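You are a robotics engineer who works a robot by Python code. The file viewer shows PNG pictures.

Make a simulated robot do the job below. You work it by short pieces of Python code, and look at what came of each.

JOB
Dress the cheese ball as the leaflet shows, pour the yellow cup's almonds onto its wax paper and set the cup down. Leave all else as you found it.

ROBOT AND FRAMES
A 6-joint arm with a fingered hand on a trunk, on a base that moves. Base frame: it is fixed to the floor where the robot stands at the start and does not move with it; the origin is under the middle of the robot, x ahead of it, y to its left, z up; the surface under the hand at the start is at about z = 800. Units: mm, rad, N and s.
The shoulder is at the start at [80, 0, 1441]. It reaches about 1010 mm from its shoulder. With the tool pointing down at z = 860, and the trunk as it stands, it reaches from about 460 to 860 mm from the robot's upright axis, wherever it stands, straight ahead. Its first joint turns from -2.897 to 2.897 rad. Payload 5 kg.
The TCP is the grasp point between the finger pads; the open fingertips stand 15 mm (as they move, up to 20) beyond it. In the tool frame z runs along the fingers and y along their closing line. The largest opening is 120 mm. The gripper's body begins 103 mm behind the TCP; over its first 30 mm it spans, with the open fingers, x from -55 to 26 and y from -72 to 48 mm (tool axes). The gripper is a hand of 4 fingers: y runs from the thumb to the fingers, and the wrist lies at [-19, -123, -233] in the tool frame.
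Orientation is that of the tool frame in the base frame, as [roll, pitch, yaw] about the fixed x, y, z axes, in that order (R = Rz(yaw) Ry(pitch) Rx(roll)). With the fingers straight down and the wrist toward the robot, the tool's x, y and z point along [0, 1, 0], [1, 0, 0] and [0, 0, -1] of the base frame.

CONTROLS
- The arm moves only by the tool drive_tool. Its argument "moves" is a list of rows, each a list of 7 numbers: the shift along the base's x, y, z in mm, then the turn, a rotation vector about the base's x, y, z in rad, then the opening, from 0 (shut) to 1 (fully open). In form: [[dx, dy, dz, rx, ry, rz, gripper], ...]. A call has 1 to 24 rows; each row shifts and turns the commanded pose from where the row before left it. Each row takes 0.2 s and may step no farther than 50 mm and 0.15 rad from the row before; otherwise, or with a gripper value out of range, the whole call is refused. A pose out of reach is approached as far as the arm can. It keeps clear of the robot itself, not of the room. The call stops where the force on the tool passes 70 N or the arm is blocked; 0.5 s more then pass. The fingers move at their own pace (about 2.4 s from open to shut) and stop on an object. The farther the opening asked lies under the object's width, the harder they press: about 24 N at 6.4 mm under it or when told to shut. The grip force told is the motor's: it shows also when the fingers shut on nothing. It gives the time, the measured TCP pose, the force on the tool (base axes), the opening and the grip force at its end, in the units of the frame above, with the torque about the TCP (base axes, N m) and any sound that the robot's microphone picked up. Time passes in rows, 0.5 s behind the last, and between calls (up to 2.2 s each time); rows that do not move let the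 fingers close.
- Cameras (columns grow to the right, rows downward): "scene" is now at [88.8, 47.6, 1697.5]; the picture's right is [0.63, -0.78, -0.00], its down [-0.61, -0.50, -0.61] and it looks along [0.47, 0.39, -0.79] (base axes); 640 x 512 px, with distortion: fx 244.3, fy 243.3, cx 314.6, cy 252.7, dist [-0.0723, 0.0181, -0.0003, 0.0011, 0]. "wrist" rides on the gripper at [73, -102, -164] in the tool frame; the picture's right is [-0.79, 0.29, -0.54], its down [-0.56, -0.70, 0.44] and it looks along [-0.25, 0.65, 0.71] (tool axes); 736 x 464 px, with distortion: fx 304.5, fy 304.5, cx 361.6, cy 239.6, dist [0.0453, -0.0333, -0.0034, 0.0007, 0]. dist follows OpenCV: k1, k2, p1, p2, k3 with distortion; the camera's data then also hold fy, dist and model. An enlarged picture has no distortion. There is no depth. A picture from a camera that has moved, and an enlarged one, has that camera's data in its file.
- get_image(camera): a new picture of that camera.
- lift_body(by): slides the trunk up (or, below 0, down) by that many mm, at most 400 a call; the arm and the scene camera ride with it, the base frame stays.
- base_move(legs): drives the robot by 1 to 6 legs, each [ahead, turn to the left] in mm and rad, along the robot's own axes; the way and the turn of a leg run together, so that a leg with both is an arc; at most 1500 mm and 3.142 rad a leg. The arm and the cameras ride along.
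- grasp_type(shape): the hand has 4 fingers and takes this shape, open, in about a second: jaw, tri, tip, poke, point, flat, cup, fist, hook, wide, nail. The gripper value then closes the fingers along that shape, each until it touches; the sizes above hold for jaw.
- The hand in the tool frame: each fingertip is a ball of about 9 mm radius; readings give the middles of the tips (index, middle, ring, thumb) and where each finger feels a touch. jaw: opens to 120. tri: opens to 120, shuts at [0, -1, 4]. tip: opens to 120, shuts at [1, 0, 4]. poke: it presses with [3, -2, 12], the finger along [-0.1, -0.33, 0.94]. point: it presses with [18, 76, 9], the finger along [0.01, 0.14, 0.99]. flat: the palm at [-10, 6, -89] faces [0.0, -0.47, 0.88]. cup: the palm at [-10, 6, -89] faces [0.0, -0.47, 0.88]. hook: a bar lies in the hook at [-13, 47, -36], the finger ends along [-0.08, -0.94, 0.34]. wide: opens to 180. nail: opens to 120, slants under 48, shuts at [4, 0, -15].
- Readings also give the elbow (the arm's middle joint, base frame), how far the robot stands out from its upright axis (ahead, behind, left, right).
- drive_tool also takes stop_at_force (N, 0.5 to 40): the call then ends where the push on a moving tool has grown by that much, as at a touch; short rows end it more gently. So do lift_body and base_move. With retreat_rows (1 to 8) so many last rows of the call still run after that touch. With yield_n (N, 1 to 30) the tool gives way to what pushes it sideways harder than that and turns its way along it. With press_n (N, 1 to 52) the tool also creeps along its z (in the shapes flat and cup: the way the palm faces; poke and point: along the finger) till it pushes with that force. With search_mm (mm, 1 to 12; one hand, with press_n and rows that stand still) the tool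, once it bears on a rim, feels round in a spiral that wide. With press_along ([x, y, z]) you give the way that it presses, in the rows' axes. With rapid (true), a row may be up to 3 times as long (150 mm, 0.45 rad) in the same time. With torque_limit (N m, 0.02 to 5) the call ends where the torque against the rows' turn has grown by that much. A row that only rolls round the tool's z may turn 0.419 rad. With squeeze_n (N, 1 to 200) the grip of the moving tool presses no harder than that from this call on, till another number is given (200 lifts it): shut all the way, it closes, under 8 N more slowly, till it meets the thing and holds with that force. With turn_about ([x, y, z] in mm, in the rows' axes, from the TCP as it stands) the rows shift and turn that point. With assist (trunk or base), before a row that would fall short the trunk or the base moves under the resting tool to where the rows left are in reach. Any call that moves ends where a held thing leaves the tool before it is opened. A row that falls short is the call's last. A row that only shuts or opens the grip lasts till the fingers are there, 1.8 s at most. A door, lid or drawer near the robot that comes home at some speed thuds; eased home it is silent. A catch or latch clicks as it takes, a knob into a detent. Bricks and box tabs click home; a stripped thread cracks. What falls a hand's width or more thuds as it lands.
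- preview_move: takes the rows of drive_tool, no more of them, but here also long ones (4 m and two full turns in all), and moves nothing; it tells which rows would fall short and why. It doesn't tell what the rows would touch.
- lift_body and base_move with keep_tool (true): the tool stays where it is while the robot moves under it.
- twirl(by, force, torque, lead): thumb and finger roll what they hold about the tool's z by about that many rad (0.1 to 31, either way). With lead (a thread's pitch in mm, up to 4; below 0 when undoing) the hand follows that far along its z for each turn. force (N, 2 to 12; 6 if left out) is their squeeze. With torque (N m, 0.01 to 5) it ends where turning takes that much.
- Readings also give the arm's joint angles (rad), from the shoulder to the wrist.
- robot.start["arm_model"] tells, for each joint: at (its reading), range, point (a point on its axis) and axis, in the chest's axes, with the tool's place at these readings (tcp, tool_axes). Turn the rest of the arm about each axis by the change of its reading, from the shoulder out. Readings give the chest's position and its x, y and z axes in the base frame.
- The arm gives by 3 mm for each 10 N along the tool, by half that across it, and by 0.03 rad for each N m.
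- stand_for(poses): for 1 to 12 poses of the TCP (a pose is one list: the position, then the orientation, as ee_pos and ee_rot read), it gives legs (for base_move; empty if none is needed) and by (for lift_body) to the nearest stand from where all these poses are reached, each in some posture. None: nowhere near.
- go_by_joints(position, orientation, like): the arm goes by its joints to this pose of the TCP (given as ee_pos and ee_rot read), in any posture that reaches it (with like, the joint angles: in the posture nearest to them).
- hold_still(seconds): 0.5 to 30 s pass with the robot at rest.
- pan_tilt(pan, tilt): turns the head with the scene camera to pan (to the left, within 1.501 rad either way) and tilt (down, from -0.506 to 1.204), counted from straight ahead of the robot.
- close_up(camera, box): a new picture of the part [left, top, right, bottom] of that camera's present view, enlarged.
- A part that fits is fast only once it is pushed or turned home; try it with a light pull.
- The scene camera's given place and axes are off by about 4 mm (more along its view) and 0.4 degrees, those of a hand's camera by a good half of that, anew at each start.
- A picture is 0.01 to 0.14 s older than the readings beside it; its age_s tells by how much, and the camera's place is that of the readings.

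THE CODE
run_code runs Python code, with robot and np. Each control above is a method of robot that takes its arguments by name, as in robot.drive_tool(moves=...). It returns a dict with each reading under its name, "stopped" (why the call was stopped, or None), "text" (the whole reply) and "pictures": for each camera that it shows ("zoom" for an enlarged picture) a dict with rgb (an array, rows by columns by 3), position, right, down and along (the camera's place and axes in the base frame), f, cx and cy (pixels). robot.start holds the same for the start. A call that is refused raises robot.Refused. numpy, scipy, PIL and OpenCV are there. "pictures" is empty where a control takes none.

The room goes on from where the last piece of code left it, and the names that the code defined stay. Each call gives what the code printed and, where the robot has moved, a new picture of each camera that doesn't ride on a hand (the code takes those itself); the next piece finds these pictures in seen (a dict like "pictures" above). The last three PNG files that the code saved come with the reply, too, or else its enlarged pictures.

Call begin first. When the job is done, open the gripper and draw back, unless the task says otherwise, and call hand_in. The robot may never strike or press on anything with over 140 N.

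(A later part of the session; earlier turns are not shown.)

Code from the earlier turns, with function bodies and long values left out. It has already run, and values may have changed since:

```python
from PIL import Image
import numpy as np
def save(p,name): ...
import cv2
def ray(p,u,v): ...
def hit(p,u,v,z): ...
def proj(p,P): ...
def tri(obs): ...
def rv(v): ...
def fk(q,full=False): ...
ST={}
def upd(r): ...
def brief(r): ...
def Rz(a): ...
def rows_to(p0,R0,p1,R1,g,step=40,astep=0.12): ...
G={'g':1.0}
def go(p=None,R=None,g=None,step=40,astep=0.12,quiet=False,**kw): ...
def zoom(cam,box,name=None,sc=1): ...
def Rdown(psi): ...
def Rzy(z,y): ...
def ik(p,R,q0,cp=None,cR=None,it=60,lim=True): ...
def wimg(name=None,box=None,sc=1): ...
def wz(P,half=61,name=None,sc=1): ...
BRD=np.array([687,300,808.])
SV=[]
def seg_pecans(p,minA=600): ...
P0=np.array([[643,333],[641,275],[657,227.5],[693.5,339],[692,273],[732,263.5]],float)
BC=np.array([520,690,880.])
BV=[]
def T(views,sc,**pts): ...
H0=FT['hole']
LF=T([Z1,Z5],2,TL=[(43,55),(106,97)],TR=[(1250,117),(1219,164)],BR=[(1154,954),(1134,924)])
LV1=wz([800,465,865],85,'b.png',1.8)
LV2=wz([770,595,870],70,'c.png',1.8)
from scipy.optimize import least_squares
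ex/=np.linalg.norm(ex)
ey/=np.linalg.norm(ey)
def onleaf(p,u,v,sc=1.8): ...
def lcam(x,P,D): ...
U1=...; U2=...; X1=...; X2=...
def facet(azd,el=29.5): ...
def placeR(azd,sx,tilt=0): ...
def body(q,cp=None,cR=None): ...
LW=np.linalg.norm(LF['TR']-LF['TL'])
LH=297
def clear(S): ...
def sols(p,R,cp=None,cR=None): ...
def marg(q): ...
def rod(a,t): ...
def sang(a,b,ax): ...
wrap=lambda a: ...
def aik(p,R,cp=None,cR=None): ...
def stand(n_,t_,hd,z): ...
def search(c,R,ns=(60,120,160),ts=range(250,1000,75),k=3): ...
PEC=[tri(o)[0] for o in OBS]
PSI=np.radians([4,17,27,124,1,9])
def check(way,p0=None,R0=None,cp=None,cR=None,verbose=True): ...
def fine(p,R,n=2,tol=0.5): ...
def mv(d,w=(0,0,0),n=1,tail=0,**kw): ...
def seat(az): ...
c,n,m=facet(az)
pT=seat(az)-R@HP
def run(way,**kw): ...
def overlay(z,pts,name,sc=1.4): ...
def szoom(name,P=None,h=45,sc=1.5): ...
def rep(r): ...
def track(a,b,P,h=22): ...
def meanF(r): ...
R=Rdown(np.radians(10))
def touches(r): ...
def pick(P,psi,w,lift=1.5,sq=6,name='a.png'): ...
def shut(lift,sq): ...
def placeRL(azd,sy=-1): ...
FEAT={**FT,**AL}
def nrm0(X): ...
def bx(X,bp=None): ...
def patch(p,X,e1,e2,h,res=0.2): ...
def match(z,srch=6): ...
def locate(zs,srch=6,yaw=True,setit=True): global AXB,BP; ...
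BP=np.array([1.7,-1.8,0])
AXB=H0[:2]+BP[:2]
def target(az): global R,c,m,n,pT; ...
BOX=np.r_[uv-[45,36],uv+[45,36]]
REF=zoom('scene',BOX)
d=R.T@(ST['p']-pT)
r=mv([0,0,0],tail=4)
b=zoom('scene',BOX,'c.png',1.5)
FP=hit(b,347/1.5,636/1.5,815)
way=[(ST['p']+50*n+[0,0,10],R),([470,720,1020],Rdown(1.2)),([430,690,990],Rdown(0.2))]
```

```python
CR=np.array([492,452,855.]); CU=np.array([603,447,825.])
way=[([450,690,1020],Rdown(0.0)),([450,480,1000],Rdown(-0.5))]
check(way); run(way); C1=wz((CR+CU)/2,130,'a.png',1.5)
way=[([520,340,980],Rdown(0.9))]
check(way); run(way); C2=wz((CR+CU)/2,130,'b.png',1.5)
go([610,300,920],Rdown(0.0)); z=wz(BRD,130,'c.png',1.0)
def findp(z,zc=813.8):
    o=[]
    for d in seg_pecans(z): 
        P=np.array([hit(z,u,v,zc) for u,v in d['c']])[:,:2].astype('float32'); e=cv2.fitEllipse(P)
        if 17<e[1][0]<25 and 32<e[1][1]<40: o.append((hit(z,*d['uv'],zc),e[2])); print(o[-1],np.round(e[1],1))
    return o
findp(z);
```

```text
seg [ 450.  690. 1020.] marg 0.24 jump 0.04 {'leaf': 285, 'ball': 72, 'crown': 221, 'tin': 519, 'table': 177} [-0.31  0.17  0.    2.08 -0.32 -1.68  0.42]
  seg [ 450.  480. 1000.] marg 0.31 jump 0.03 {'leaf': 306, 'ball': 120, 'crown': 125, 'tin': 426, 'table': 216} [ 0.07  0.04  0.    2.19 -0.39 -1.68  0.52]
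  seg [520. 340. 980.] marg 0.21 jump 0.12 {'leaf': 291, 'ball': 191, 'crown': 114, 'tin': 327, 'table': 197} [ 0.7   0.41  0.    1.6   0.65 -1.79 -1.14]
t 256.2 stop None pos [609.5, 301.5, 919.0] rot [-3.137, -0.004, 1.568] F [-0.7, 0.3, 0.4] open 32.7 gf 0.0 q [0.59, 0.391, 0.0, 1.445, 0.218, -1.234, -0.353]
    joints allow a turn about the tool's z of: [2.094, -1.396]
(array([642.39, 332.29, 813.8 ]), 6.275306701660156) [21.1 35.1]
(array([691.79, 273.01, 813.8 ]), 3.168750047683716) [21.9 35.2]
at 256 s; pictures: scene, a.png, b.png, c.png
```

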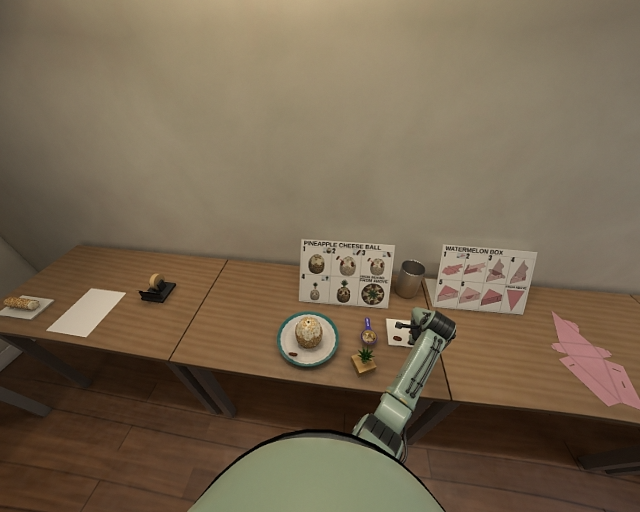

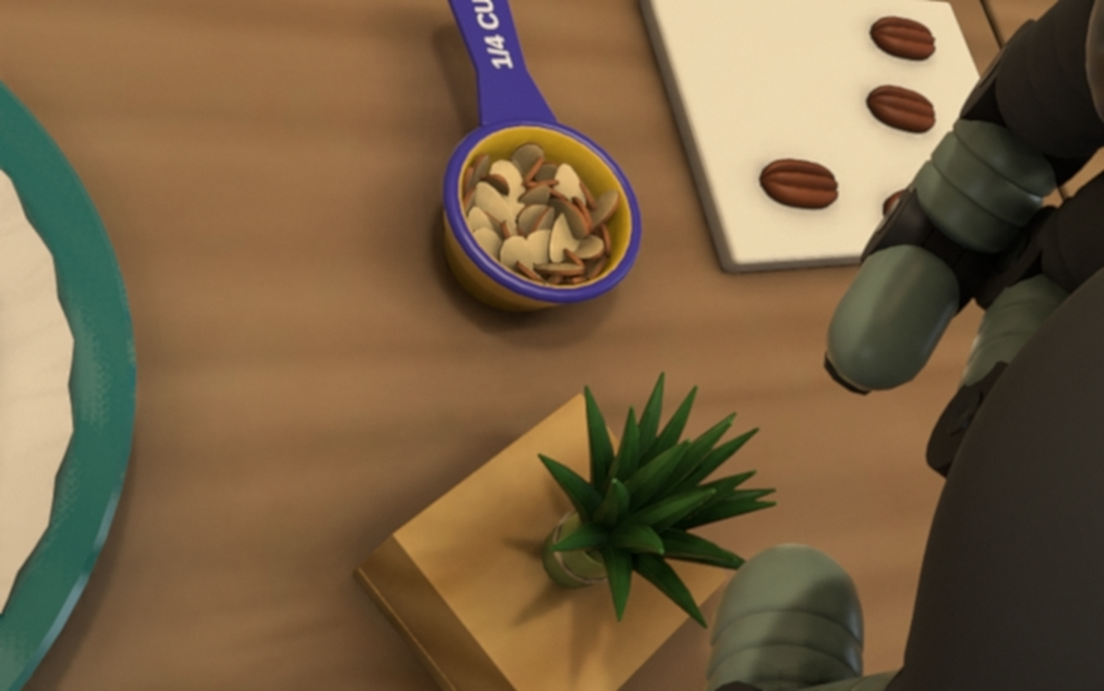

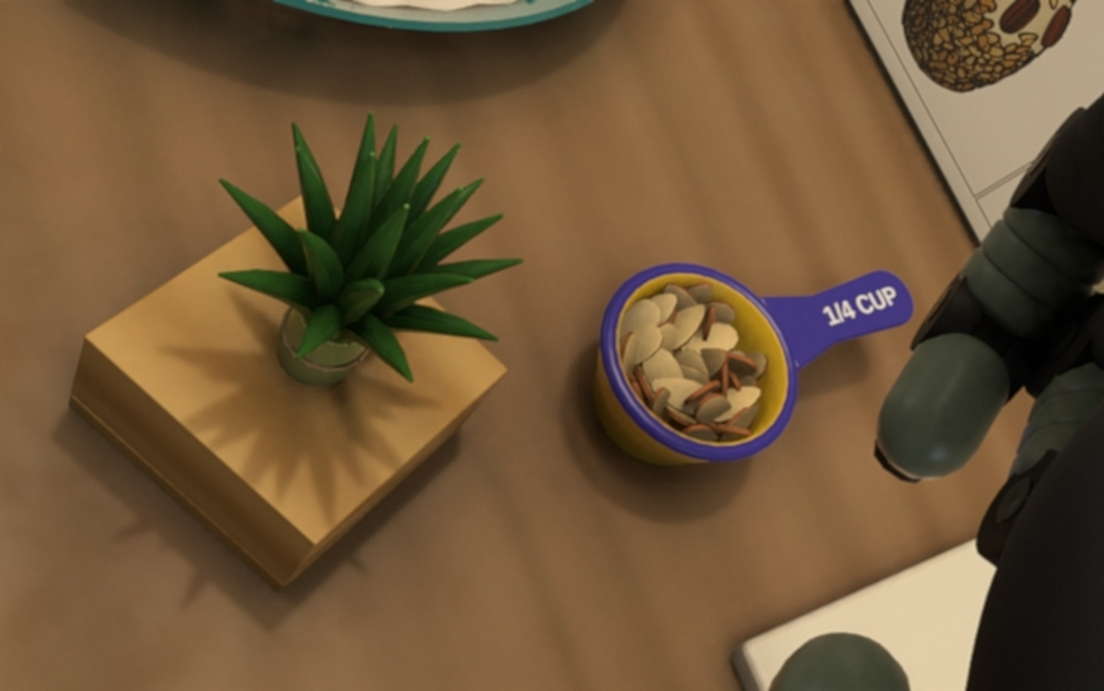

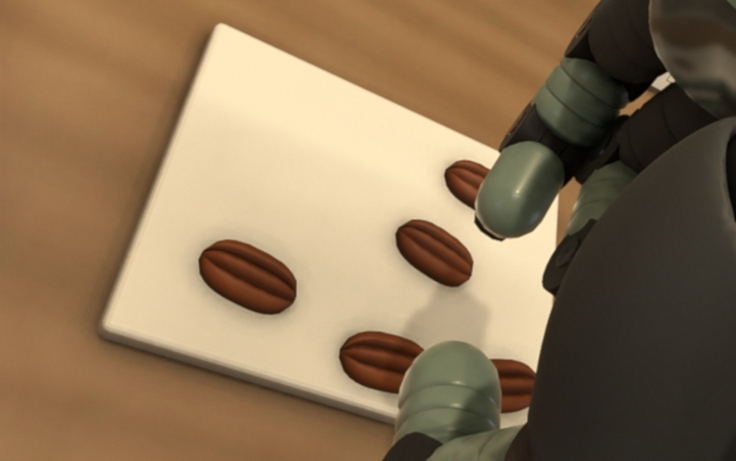

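```python
CB=T([C1,C2],1.5,c1=[(393,535),(87,338)],c2=[(583,395),(300,197)],cup=[(542,213),(698,362)],hroot=[(518,122),(781,332)],c1b=[(357,570),(70,403)])
zb=CB['c1'][2]; cs=np.array([CB['c1'],CB['c2'],hit(C2,506/1.5,370/1.5,zb),hit(C2,315/1.5,544/1.5,zb)]); print(cs,cs.mean(0)); BLK=cs
brief(robot.lift_body(by=-40)) if False else None
print(check([([642,329,850],Rdown(0.07)),([642,329,805],Rdown(0.07))]))
pick(np.array([642.3,332.5]),np.radians(4.5),29)
z=wz(ST['p']+ST['R']@[4,0,-6],61,'a.png',1.3)
```

```text
c1 [471.24 478.56 802.05] [29.22, 29.22]
c2 [490.88 464.92 893.19] [18.32, 18.32]
cup [597.02 447.29 832.34] [0.36, 0.36]
hroot [627.21 455.86 835.79] [0.47, 0.47]
c1b [471.34 477.26 762.99] [29.5, 29.5]
[[471.24 478.56 802.05]
 [490.88 464.92 893.19]
 [550.33 459.07 802.05]
 [491.09 410.39 802.05]] [500.88 453.23 824.84]
  seg [642. 329. 850.] marg 0.78 jump 0.02 {'leaf': 134, 'ball': 238, 'crown': 95, 'tin': 182, 'table': 67} [ 0.54  0.45  0.    1.14  0.26 -1.   -0.44]
  seg [642. 329. 805.] marg 0.93 jump 0.01 {'leaf': 113, 'ball': 222, 'crown': 56, 'tin': 182, 'table': 22} [ 0.54  0.48  0.    0.96  0.29 -0.85 -0.49]
True
pre [ -0.38   1.73 -14.5 ] None 29.1 []
down [642.9 331.  805.7] [-0.08  0.01  1.51] ['touch: [[7.7, 18.3, -5.7], -, -, -]'] [[4.1, 22.3, -15.3], [-10.7, -4.0, -55.3], [-33.2, -8.3, -65.8], [3.0, -25.0, -16.7]]
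at 262 s; pictures: scene, a.png
```

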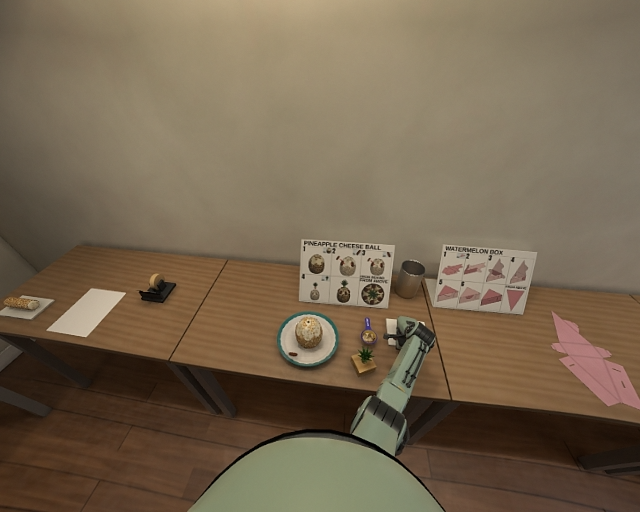

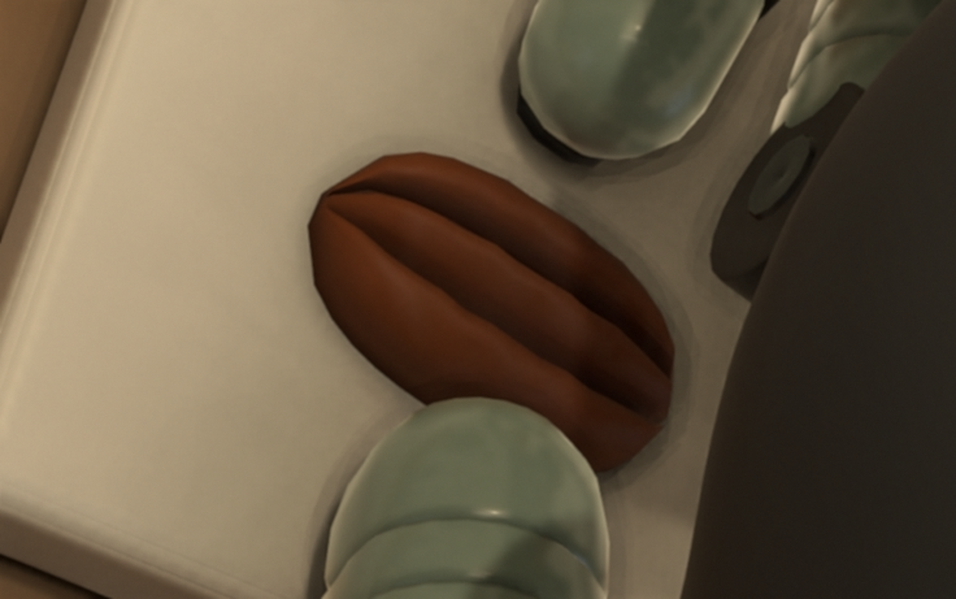

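```python
CB=T([C1,C2],1.5,c1=[(393,535),(300,197)],c2=[(583,395),(506,370)])
zb=(CB['c1'][2]+CB['c2'][2])/2; BLK=np.array([CB['c1'],CB['c2'],hit(C2,315/1.5,544/1.5,zb),hit(C2,87/1.5,338/1.5,zb)]); print(BLK,BLK.mean(0))
shut(1.6,6); pk=ST['p'].copy()
r=mv([0,0,24],n=4); brief(r); print(r['fingertips'])
z=wz(ST['p']+ST['R']@[4,0,-6],61,'b.png',1.3)
```

```text
c1 [489.14 493.43 837.5 ] [1.42, 1.42]
c2 [532.38 440.87 842.39] [0.3, 0.3]
[[489.14 493.43 837.5 ]
 [532.38 440.87 842.39]
 [481.19 398.7  839.94]
 [438.18 451.03 839.94]] [485.23 446.01 839.94]
raised [642.2 331.7 807.2] [0.2, -0.8, 3.3]
shut [641.9 330.7 806.4] [ 0.22 -0.14  0.68] 11.6 5.7 ['touch: [[0.3, 7.3, -7.2], -, -, [-0.3, -12.2, -7.3]]'] [[5.1, 12.4, -15.2], [-11.0, -3.7, -68.3], [-32.6, -6.5, -76.0], [3.3, -18.4, -17.1]]
t 265.6 stop None pos [643.3, 331.5, 831.0] rot [-3.141, -0.003, 1.656] F [0.5, 0.4, 1.1] open 11.5 gf 5.8 q [0.534, 0.469, 0.0, 1.063, 0.283, -0.941, -0.475]
    touch: [[-0.5, 6.0, -6.7], -, -, [-0.5, -12.0, -6.9]]
    joints allow a turn about the tool's z of: [1.571, -0.698]
[[5.1, 12.4, -15.2], [-10.2, -4.4, -69.2], [-32.8, -5.7, -77.0], [3.3, -18.4, -17.1]]
at 266 s; pictures: scene, b.png
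```

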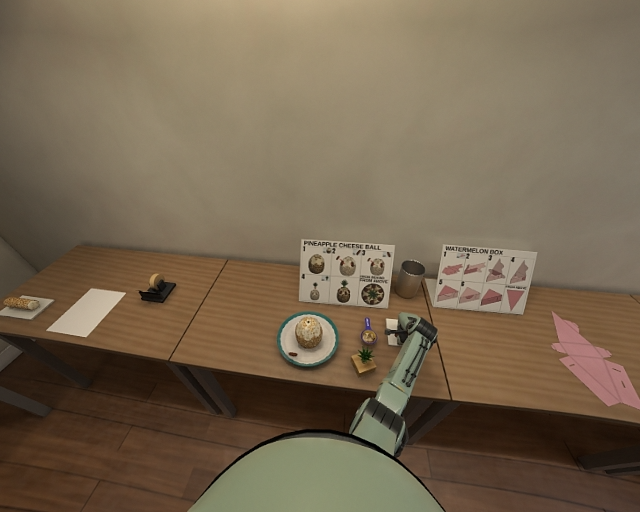

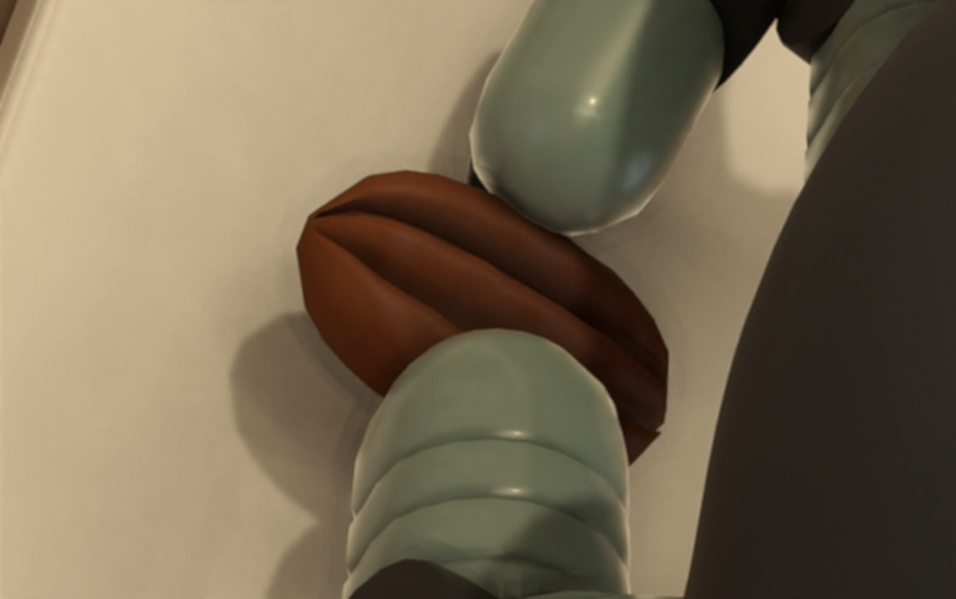

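```python
def clear(S):
    P=S[:,:3]; r=S[:,3]; o={}
    d=P-LF['BR']; a=np.clip(d@ex,-LW,0); b=np.clip(d@ey,0,LH); o['leaf']=(np.linalg.norm(d-a[:,None]*ex-b[:,None]*ey,axis=1)-r).min()
    def cap(c,z0,z1,rr): 
        C=np.c_[np.full(len(P),c[0]),np.full(len(P),c[1]),np.clip(P[:,2],z0,z1)]; return (np.linalg.norm(P-C,axis=1)-r-rr).min()
    o['ball']=cap(AXB,850,885,50); o['crown']=cap((485,446),820,880,42); o['tin']=cap((949,318),800,900,55)
    nn=P[:,0]*.978+P[:,1]*.208; o['table']=(np.hypot(np.maximum(480-nn,0),np.maximum(P[:,2]-800,0))-r).min()
    return {k:int(v) for k,v in o.items()}
HP=np.array([1.8,-2.0,-4.0])
def target(az,sx=0):
    global c,n,m,R,pT,AZ,SX
    AZ,SX=az,sx; a=az+np.degrees(BP[2]); c,n,m=facet(a); R=placeRL(a) if sx==0 else placeR(a,sx); pT=c-R@HP
target(132,-1)
way=[(ST['p']+[0,0,130],ST['R']),([600,520,1030],Rdown(0)),([500,720,1020],placeR(132,-1,35)),(pT+70*n,R),(pT+20*n,R)]
if check(way):
    run(way,step=30,astep=0.1); brief(ST['r'])
    z=wz(c,100); overlay(z,{**{k:bx(X) for k,X in FEAT.items()},'seat':c},'a.png')
```

```text
seg [643.3 331.5 961. ] marg 0.7 jump 0.03 {'leaf': 123, 'ball': 230, 'crown': 68, 'tin': 181, 'table': 48} [ 0.53  0.48  0.    1.42  0.23 -1.3  -0.37]
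  seg [ 600.  520. 1030.] marg 0.47 jump 0.04 {'leaf': 185, 'ball': 174, 'crown': 114, 'tin': 208, 'table': 178} [ 0.16  0.39  0.    1.8  -0.05 -1.54  0.07]
  seg [ 500.  720. 1020.] marg 0.47 jump 0.03 {'leaf': 216, 'ball': 108, 'crown': 149, 'tin': 321, 'table': 233} [-0.34  0.24  0.    1.94 -0.25 -1.45 -0.37]
  seg [457.6  750.56 940.57] marg 0.55 jump 0.06 {'leaf': 268, 'ball': 84, 'crown': 245, 'tin': 546, 'table': 139} [-0.71  0.11  0.    1.61 -1.05 -1.17 -0.03]
  seg [487.36 718.8  915.95] marg 0.84 jump 0.01 {'leaf': 234, 'ball': 38, 'crown': 211, 'tin': 569, 'table': 112} [-0.61  0.09  0.    1.55 -1.05 -1.05 -0.02]
t 273.8 stop None pos [487.9, 715.4, 914.6] rot [-3.13, 1.056, 2.336] F [0.7, 0.2, 1.5] open 11.6 gf 6.5 q [-0.604, 0.091, 0.0, 1.559, -1.04, -1.044, -0.031]
    touch: [[-1.3, 5.8, -7.1], -, -, [-1.7, -11.9, -6.8]]
    joints allow a turn about the tool's z of: [1.396, -2.443]
at 274 s; pictures: scene, a.png
```

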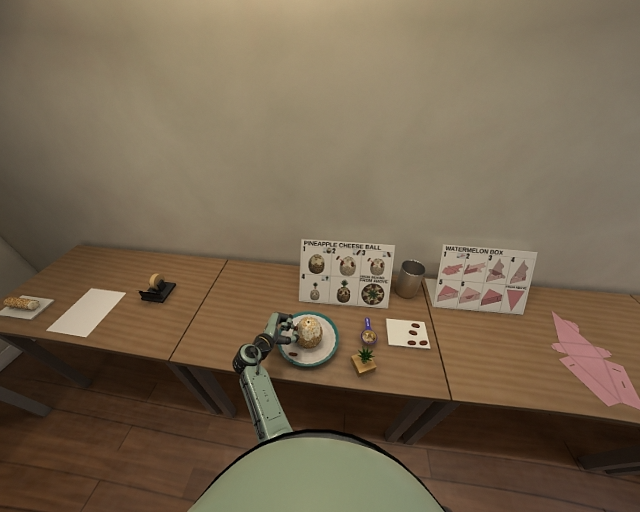

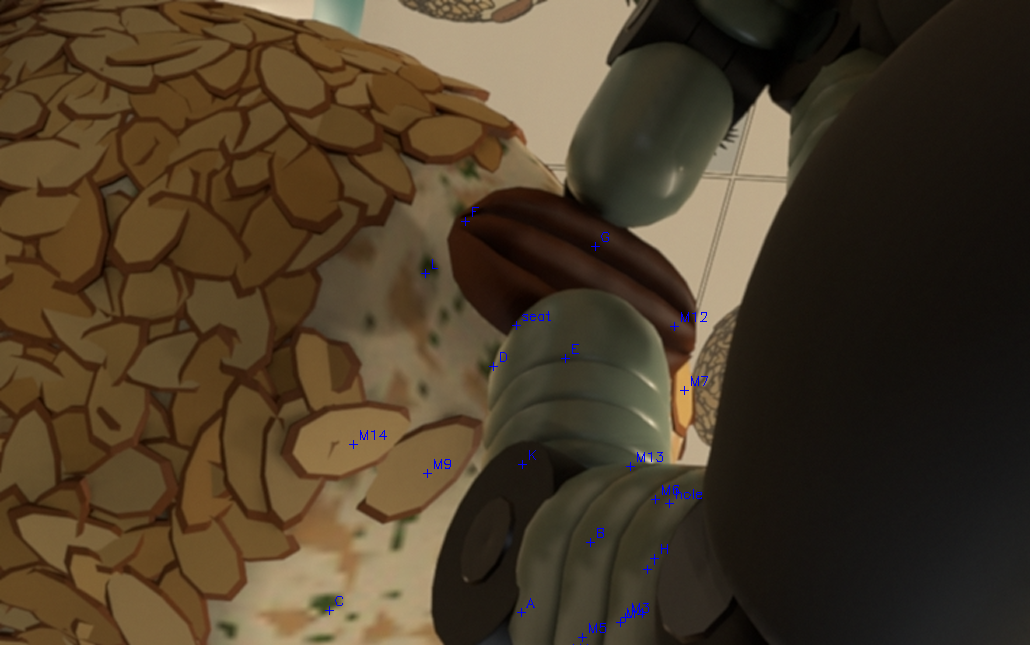

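```python
REF=zoom('scene',BOX)
r=go(pT+5*n+1.0*m,R,step=4,quiet=True,stop_at_force=2.5); rep(r)
r=robot.drive_tool(moves=[[0,0,0,0,0,0,0]]*12,press_n=2.5); rep(r)
z=wz(c,70,'a.png',1.3); REF=zoom('scene',BOX)
def push(f,ang=33,rows=10,**kw):
    d=-n*np.cos(np.radians(ang))-m*np.sin(np.radians(ang))
    r=upd(robot.drive_tool(moves=[[0,0,0,0,0,0,G['g']]]*rows,press_n=f,press_along=list(map(float,d)),**kw)); t=touches(r); st=r['stopped']
    r=upd(robot.hold_still(seconds=0.8)); F=meanF(r); b=zoom('scene',BOX); tr=track(REF,b,H0+[8,-8,0],26)
    print('f',f,'off',R.T@(ST['p']-pT),'N %.1f T %.1f side %.1f'%(F@n,F@m,F@np.cross(n,m)),'open',r['opening'],r['grip_force'],'ball px',[int(tr[0]),int(tr[1]),tr[2]],t,touches(r),st)
    return b,tr
for f in (5,7,9):
    b,tr=push(f)
    if max(abs(tr[0]),abs(tr[1]))>5: break
save(b,'c.png'); z=wz(c,70,'b.png',1.3)
```

```text
t 275.0 stop None tool-off [-0.79  0.76 -7.35] Ftool [ 0.27  0.68 -0.68] open 11.6 gf 6.6
    touch: [[-1.0, 6.6, -6.8], -, -, [-2.0, -11.7, -7.0]]
t 277.6 stop None tool-off [-1.63  2.27 -1.79] Ftool [-1.07  0.71 -2.99] open 11.6 gf 5.8
    mean force: [-0.37, 0.71, 0.17]
    touch: [[0.0, 6.7, -7.7], -, -, [-1.0, -12.7, -7.5]]
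f 5 off [-2.29  1.4  -0.42] N 3.8 T 3.0 side 0.5 open 11.9 5.7 ball px [0, 0, 0.94] ['touch: [[0.2, 6.9, -6.4], -, -, [-0.9, -11.8, -8.4]]'] ['touch: [[-0.4, 6.8, -7.6], -, -, [-1.3, -11.7, -7.2]]'] None
f 7 off [-2.13  1.56  0.31] N 6.5 T 3.2 side -0.9 open 11.9 6.3 ball px [1, -1, 0.98] ['touch: [[1.6, 6.2, -6.9], -, -, [-1.5, -12.1, -8.4]]'] ['touch: [[0.9, 7.8, -6.9], -, -, [-0.4, -12.7, -7.2]]'] None
f 9 off [0.39 1.68 0.92] N 7.1 T 4.0 side -1.3 open 12.0 6.2 ball px [2, -1, 0.95] ['touch: [[2.0, 6.9, -7.3], -, -, [-0.4, -11.6, -8.8]]'] ['touch: [[2.2, 6.9, -7.4], -, -, [-0.5, -12.3, -8.7]]'] None
at 287 s; pictures: scene, a.png, c.png, b.png
```

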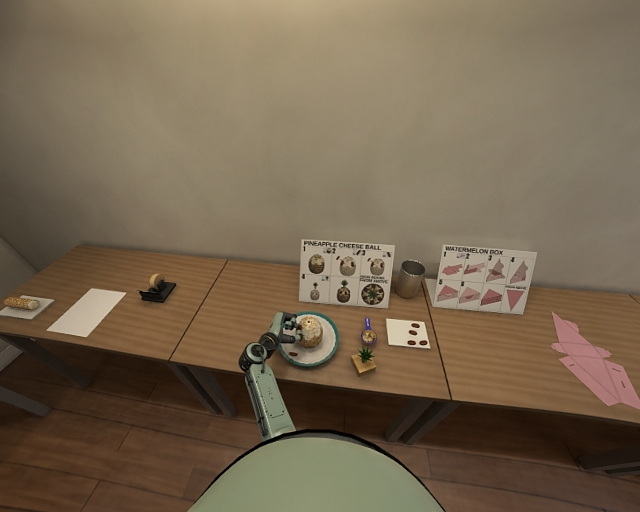

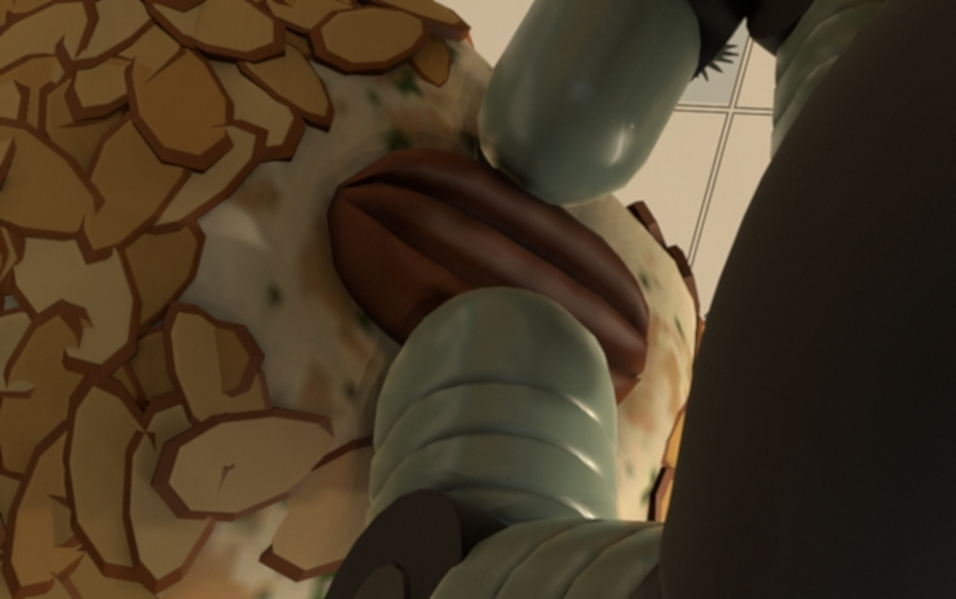

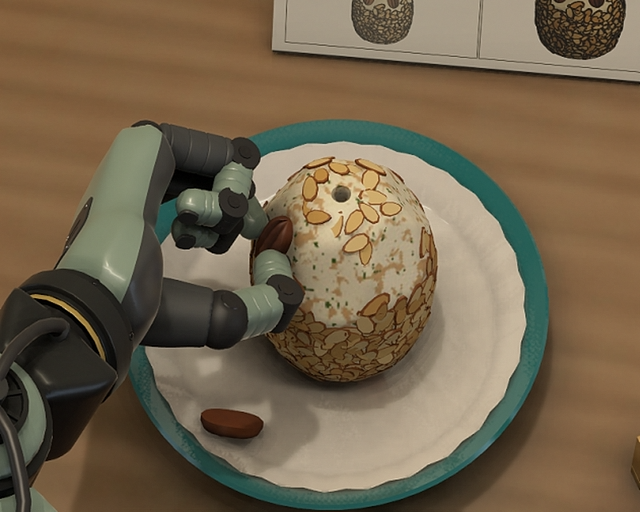

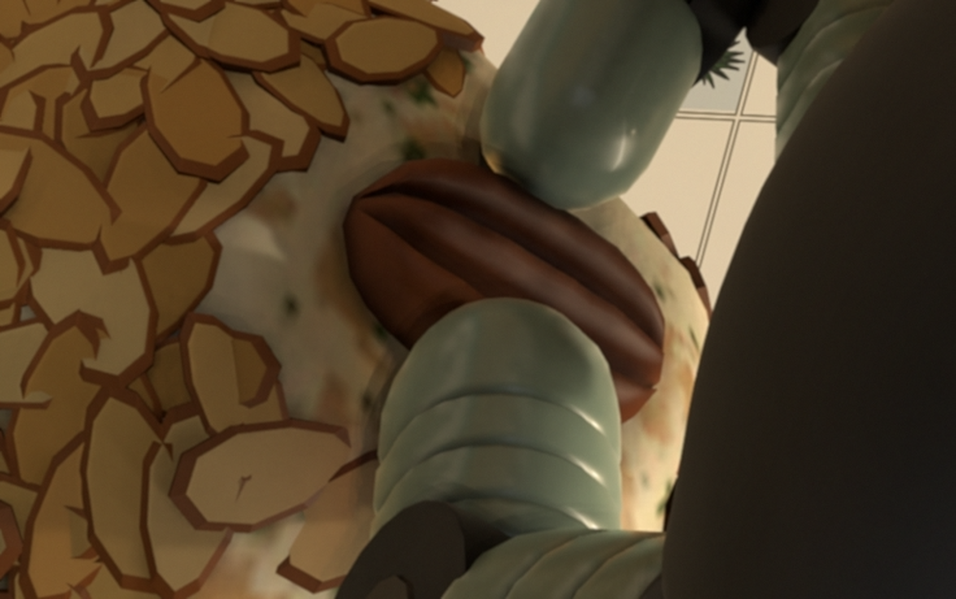

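```python
def pecan_pts(cc,nn,mm):
    tt=np.cross(nn,mm); a=np.linspace(0,2*np.pi,40); cx=np.sign(np.cos(a))*np.abs(np.cos(a))**0.85; sy=np.sign(np.sin(a))*np.abs(np.sin(a))**0.85
    return np.vstack([cc+np.outer(17*k*cx,mm)+np.outer(9.5*k2*sy,tt)+h*nn for h,k,k2 in [(0,1,1),(3.5,1,1),(6,0.9,0.85),(8,0.7,0.55),(9,0.4,0.2)]])
def outline(z,name,shift=(0,0),sc=1.3,az=None,feat=True):
    im=cv2.resize(z['rgb'],None,fx=sc,fy=sc,interpolation=cv2.INTER_CUBIC)
    for a in ([AZ] if az is None else az):
        cc,nn,mm=facet(a+np.degrees(BP[2])); cc=cc-0.5*nn
        uv=proj(z,pecan_pts(cc,nn,mm))*sc+shift; cv2.polylines(im,[cv2.convexHull(uv.astype('int32'))],True,(0,255,255),1)
    if feat:
      for k,X in FEAT.items():
        u,v=proj(z,bx(X))[0]*sc+shift; Xn=bx(X)[0]
        if abs(u)<5000 and abs(v)<5000 and (z['position']-Xn)@nrm0(X)>0: cv2.drawMarker(im,(int(u),int(v)),(0,0,255),cv2.MARKER_CROSS,9,1); cv2.putText(im,str(k),(int(u)+5,int(v)-5),0,0.45,(0,0,255),1)
    Image.fromarray(im).save(name)
sh=np.array([262,477])-proj(z,bx(FEAT['M14']))[0]*1.3; print(sh); outline(z,'a.png',sh)
for f in (11,13.5):
    b,tr=push(f,ang=36,squeeze_n=11)
    if max(abs(tr[0]),abs(tr[1]))>7: break
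save(b,'c.png'); z=wz(c,70,'b.png',1.3)
```

```text
[7.98 3.94]
f 11 off [0.4  1.9  1.32] N 7.7 T 5.9 side -0.9 open 11.9 10.6 ball px [2, -2, 0.96] ['touch: [[1.6, 6.5, -6.6], -, -, [-0.1, -13.4, -7.9]]'] ['touch: [[0.1, 7.2, -7.1], -, -, [-1.4, -12.0, -8.1]]'] None
f 13.5 off [3.31 1.17 4.71] N 9.7 T 7.1 side -0.8 open 12.0 11.1 ball px [10, -5, 0.98] ['touch: [[2.0, 6.9, -7.9], -, -, [0.1, -12.1, -7.9]]'] ['touch: [[2.2, 7.0, -7.6], -, -, [0.9, -12.2, -7.9]]'] None
at 293 s; pictures: scene, a.png, c.png, b.png
```

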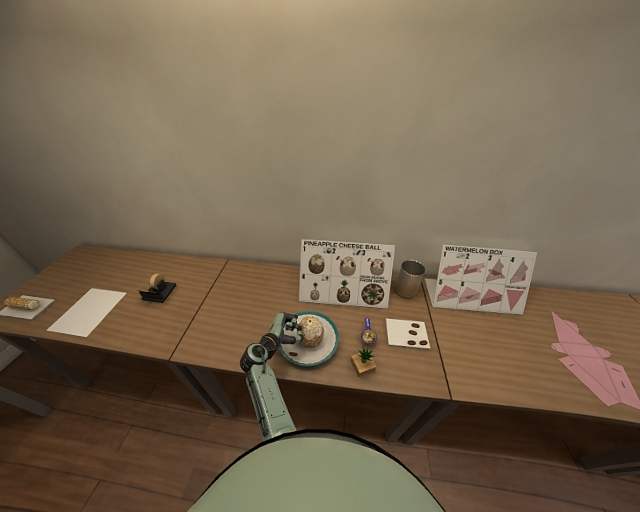

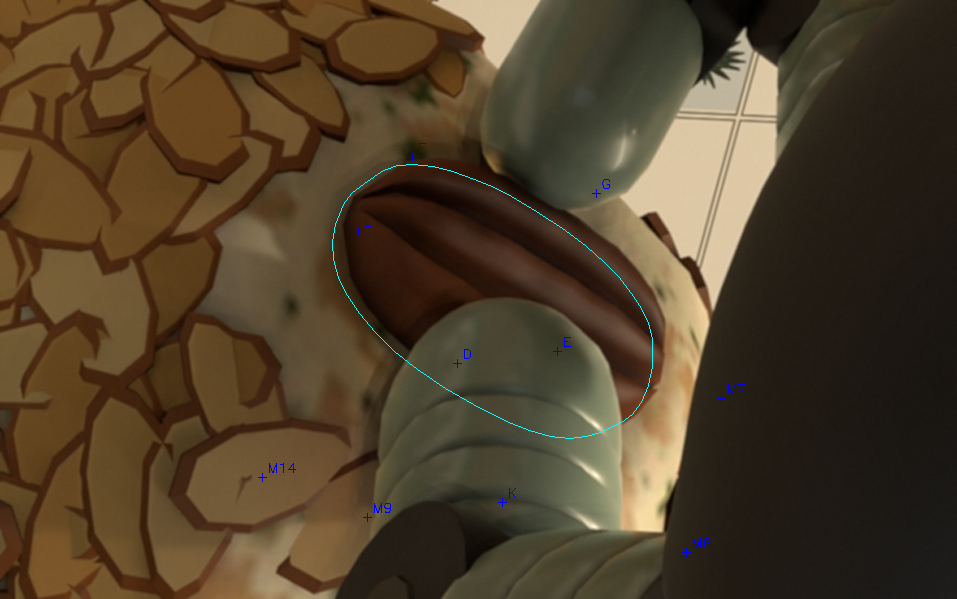

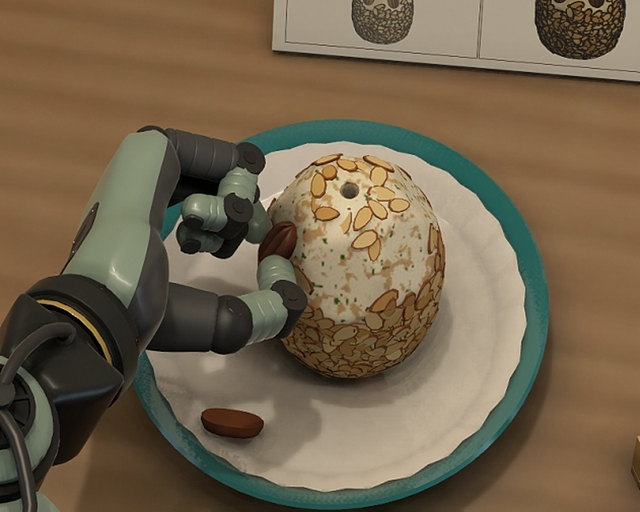

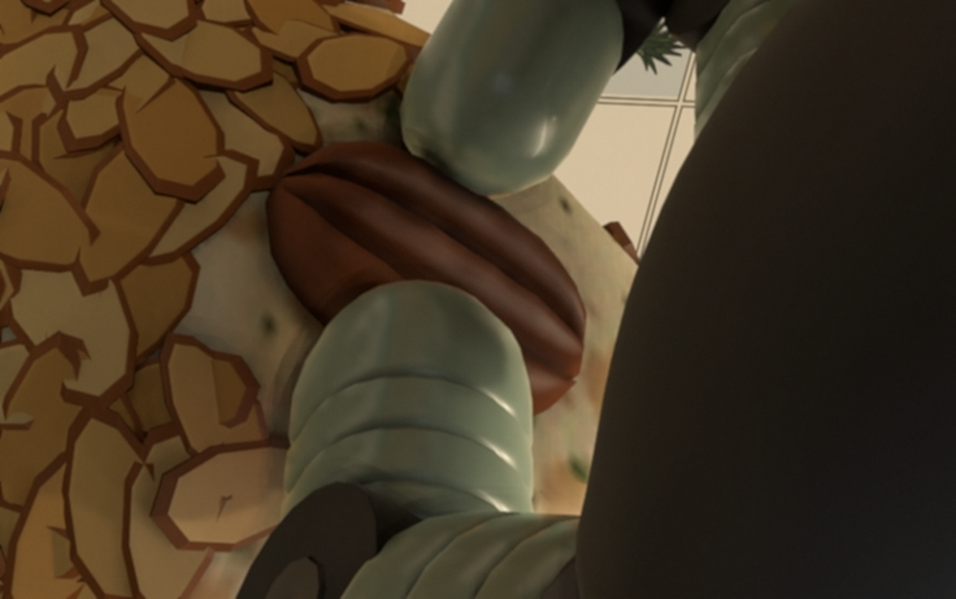

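```python
def step(dn=0,dm=0,dt=0,tail=5,**kw):
    r=mv(n*dn+m*dm+np.cross(n,m)*dt,tail=tail,**kw); F=meanF(r); o=ST['p']-pT
    print('step',(dn,dm,dt),'at n %.1f m %.1f t %.1f'%(o@n,o@m,o@np.cross(n,m)),' N %.1f T %.1f side %.1f'%(F@n,F@m,F@np.cross(n,m)),r['opening'],touches(r),r['stopped'] or '')
    return np.array([F@n,F@m,F@np.cross(n,m)])
F=step(0.8,0.8,squeeze_n=7)
for k in range(14):
    F=step(0.6,0.5 if F[1]>0.6 else (-0.3 if F[1]<-0.6 else 0))
    if F[0]<-0.7: break
z=wz(c,70,'b.png',1.3); b=zoom('scene',BOX,'c.png'); print(track(REF,b,H0+[8,-8,0],26))
```

```text
step (0.8, 0.8, 0) at n -5.1 m -3.1 t 1.3  N 8.9 T 5.7 side -0.3 11.9 ['touch: [[2.7, 7.5, -7.7], -, -, [-0.2, -12.7, -7.5]]'] 
step (0.6, 0.5, 0) at n -5.2 m -2.9 t 1.3  N 8.4 T 3.7 side -0.3 11.9 ['touch: [[2.9, 7.1, -7.5], -, -, [0.0, -11.9, -7.2]]'] 
step (0.6, 0.5, 0) at n -5.3 m -2.9 t 1.3  N 7.4 T 4.3 side -0.7 11.9 ['touch: [[3.2, 6.8, -7.7], -, -, [-0.9, -11.7, -7.4]]'] 
step (0.6, 0.5, 0) at n -5.2 m -2.9 t 1.1  N 5.6 T 2.9 side 1.1 12.0 ['touch: [[2.8, 7.2, -7.6], -, -, [0.0, -12.5, -8.6]]'] 
step (0.6, 0.5, 0) at n -5.8 m -2.1 t 2.6  N 5.5 T 2.9 side 1.2 12.0 ['touch: [[2.5, 6.6, -7.3], -, -, [-0.2, -11.5, -7.7]]'] 
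step (0.6, 0.5, 0) at n -5.8 m -2.0 t 2.4  N 4.6 T 1.4 side 1.5 11.9 ['touch: [[1.6, 7.6, -7.9], -, -, [-0.5, -12.6, -8.4]]'] 
step (0.6, 0.5, 0) at n -5.8 m -2.0 t 2.4  N 4.4 T 1.1 side 1.6 11.9 ['touch: [[3.1, 8.3, -7.1], -, -, [-0.6, -13.0, -8.6]]'] 
step (0.6, 0.5, 0) at n -5.8 m -1.9 t 2.4  N 2.7 T -0.1 side 0.9 11.9 ['touch: [[1.8, 6.9, -7.3], -, -, [0.4, -11.5, -8.4]]'] 
step (0.6, 0, 0) at n -5.7 m -1.6 t -0.0  N 0.6 T -0.2 side -0.3 11.8 ['touch: [[1.3, 7.5, -7.3], -, -, [-0.9, -12.5, -8.0]]'] 
step (0.6, 0, 0) at n -5.7 m -1.6 t 0.0  N 0.5 T -0.1 side -0.2 11.8 ['touch: [[1.2, 6.9, -8.2], -, -, [-1.1, -11.2, -7.7]]'] 
step (0.6, 0, 0) at n -5.0 m -3.3 t 1.5  N -0.3 T -0.2 side -0.2 11.7 ['touch: [[0.9, 7.4, -7.8], -, -, [-1.8, -11.8, -8.1]]'] 
step (0.6, 0, 0) at n -5.1 m -3.2 t 1.4  N -0.0 T -0.1 side 0.1 11.7 ['touch: [[0.9, 6.7, -7.8], -, -, [-0.8, -12.4, -7.0]]'] 
step (0.6, 0, 0) at n -4.2 m -3.2 t 1.4  N -0.0 T 0.2 side 0.1 11.7 ['touch: [[0.7, 7.4, -8.1], -, -, [-0.4, -11.6, -8.2]]'] 
step (0.6, 0, 0) at n -2.2 m -2.3 t 1.5  N 0.3 T -0.0 side -0.3 11.7 ['touch: [[0.7, 7.0, -8.0], -, -, [-1.0, -11.7, -8.4]]'] 
step (0.6, 0, 0) at n -3.2 m -3.7 t -0.6  N 0.1 T 0.0 side -0.2 11.7 ['touch: [[1.6, 7.1, -8.7], -, -, [-1.2, -11.7, -8.1]]'] 
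(np.int64(11), np.int64(-5), 0.94)
at 312 s; pictures: scene, b.png, c.png
```

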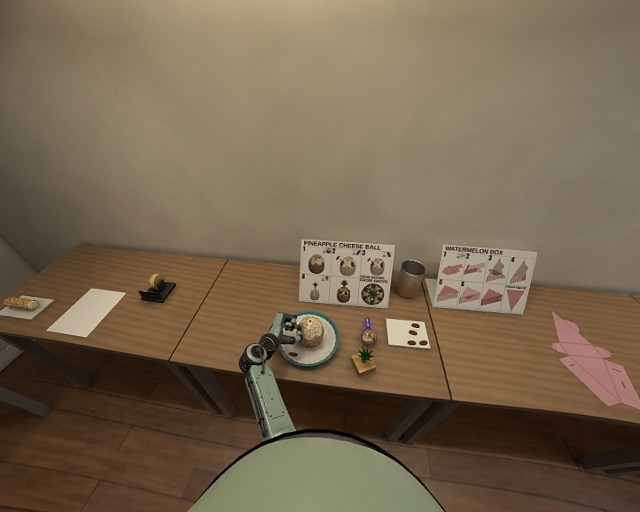

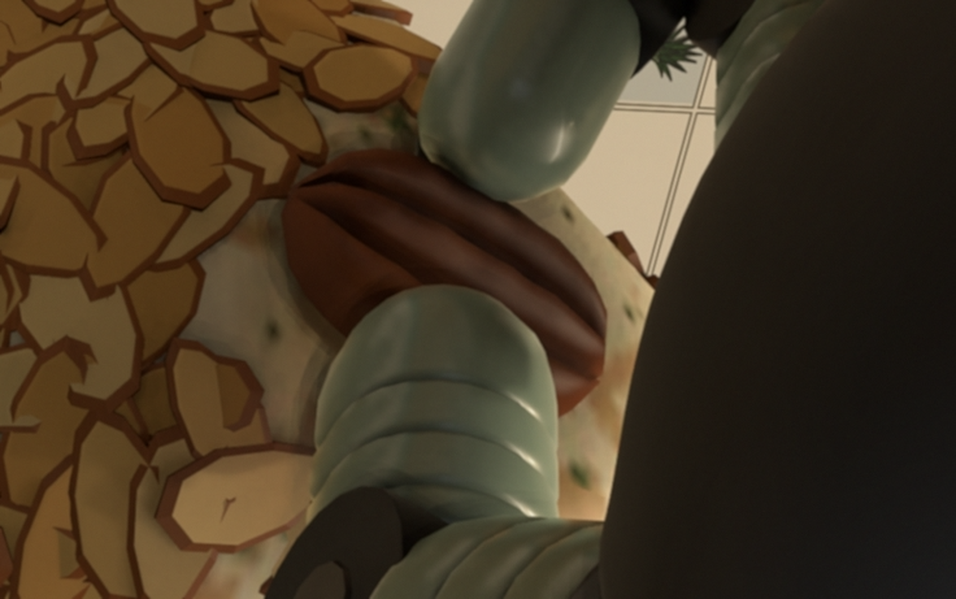

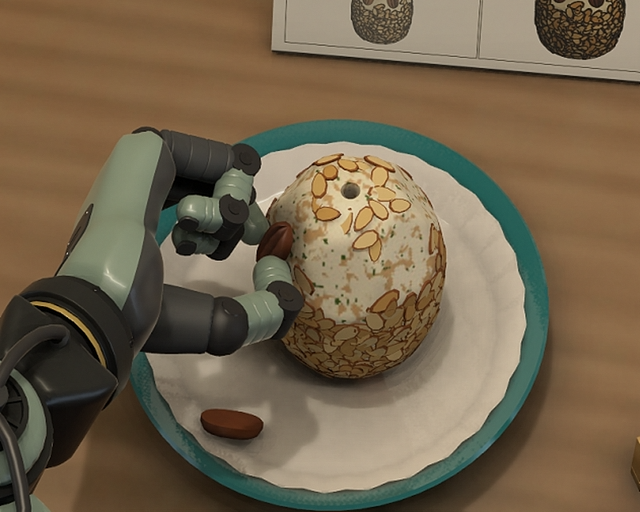

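```python
r=mv(n*12,n=3); z=wz(c,100)
BP=BP+np.array([4.5,-4.5,0]); AXB=H0[:2]+BP[:2]
BV0=list(BV)
locate([z],srch=7); target(132,-1); outline(z,'a.png')
```

```text
too few 1
at 313 s; pictures: scene, a.png
```

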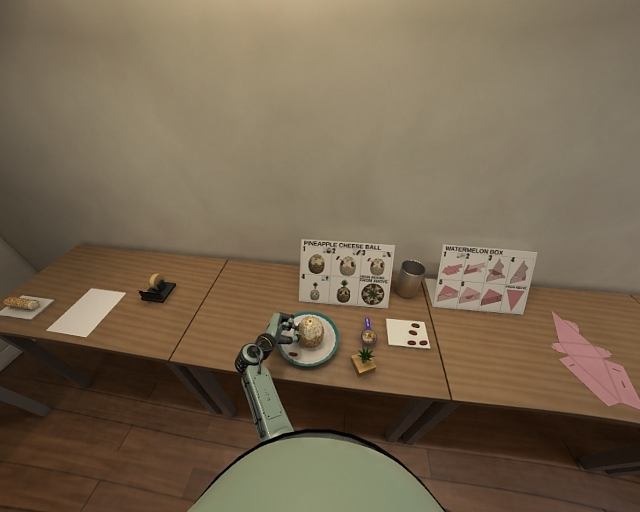

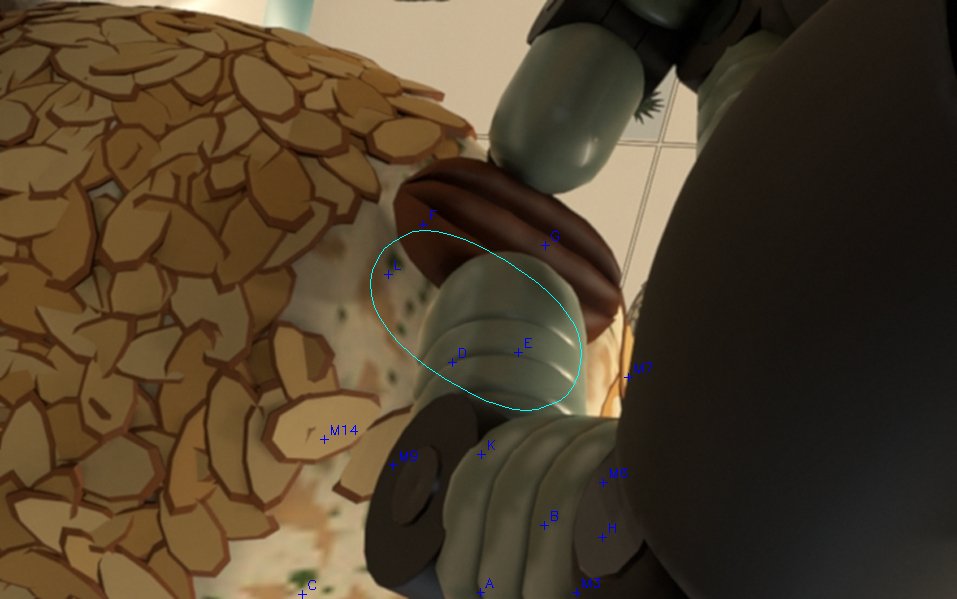

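```python
BP=BP+np.array([-1.3,1.3,0]); AXB=H0[:2]+BP[:2]; target(132,-1)
aa=np.linspace(0,2*np.pi,48,endpoint=False); DIRS=np.stack([np.cos(aa),np.sin(aa)],1)
def pmodel(s):
    L,W,Hh,e,pv,h0=s; a=np.linspace(0,2*np.pi,64,endpoint=False); cx=np.sign(np.cos(a))*np.abs(np.cos(a))**e; sy=np.sign(np.sin(a))*np.abs(np.sin(a))**e
    o=[np.c_[L*cx,W*sy,0*cx]]
    for t in np.linspace(0,np.pi/2,8): k=np.cos(t)**pv if t<1.57 else 0; o.append(np.c_[L*k*cx,W*k*sy,0*cx+h0+(Hh-h0)*np.sin(t)**pv])
    return np.vstack(o)
obs=[]
for k,p in enumerate(SV):
    for d in seg_pecans(p):
        h=hit(p,*d['uv'],813.8); j=np.argmin(np.linalg.norm(P0-h[:2],axis=1))
        if j==2: continue
        obs.append((p,j,(d['c']@DIRS.T).max(0)+0.8))
def res(x):
    M=pmodel(x[:6]); o=[]
    for i,(p,j,sup) in enumerate(obs):
        P=M@Rz(x[6+j]+np.pi/2).T+[PEC[j][0],PEC[j][1],810]; r_=(proj(p,P)@DIRS.T).max(0)-sup
        r_=r_-DIRS@np.linalg.lstsq(DIRS,r_,rcond=None)[0]; o.append(r_)
    return np.concatenate(o)
s=least_squares(res,np.r_[17,9.5,9,0.85,0.8,2,PSI],diff_step=1e-3,bounds=([10,5,4,0.3,0.3,0]+[-4]*6,[25,15,15,1.5,1.5,7]+[4]*6)); print(s.x[:6],np.degrees(s.x[6:]),np.sqrt(np.mean(s.fun**2))); PM=pmodel(s.x[:6])
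# leaflet overlays
D=1e6
f1=least_squares(lambda x:(lcam([x[0],np.pi/2,*x[1:]],X1,D)-U1).ravel(),[3.35,1,-70,70]); c1=[f1.x[0],np.pi/2,*f1.x[1:]]
f2=least_squares(lambda x:(lcam(x,X2,D)-U2).ravel(),[3.8,0.5,0.6,-200,70]); c2=f2.x
for LV,cc_,name,azs in [(LV1,c1,'a.png',(192,132,72,12)),(LV2,c2,'b.png',(132,192,252,312))]:
    sc=3; im=cv2.resize(LV['rgb'],None,fx=sc,fy=sc,interpolation=cv2.INTER_CUBIC)
    for a in azs:
        cc,nn,mm=facet(a); cc=cc-np.r_[BP[:2],0]-0.5*nn
        P=cc+PM@np.stack([mm,np.cross(nn,mm),nn]); U=lcam(cc_,P,D); Q=LF['BR']+U[:,:1]*ex+U[:,1:]*ey
        cv2.polylines(im,[cv2.convexHull((proj(LV,Q)*sc).astype('int32'))],True,(0,255,255),1)
    Image.fromarray(im[100:1200,450:1650] if name=='a.png' else im[250:1100,600:1500]).save(name)
```

```text
[17.18  9.9  10.37  0.85  1.06  1.93] [  4.52  17.18  57.32 125.03  -0.34   6.14] 0.45543483451223693
at 313 s; pictures: a.png, b.png
```

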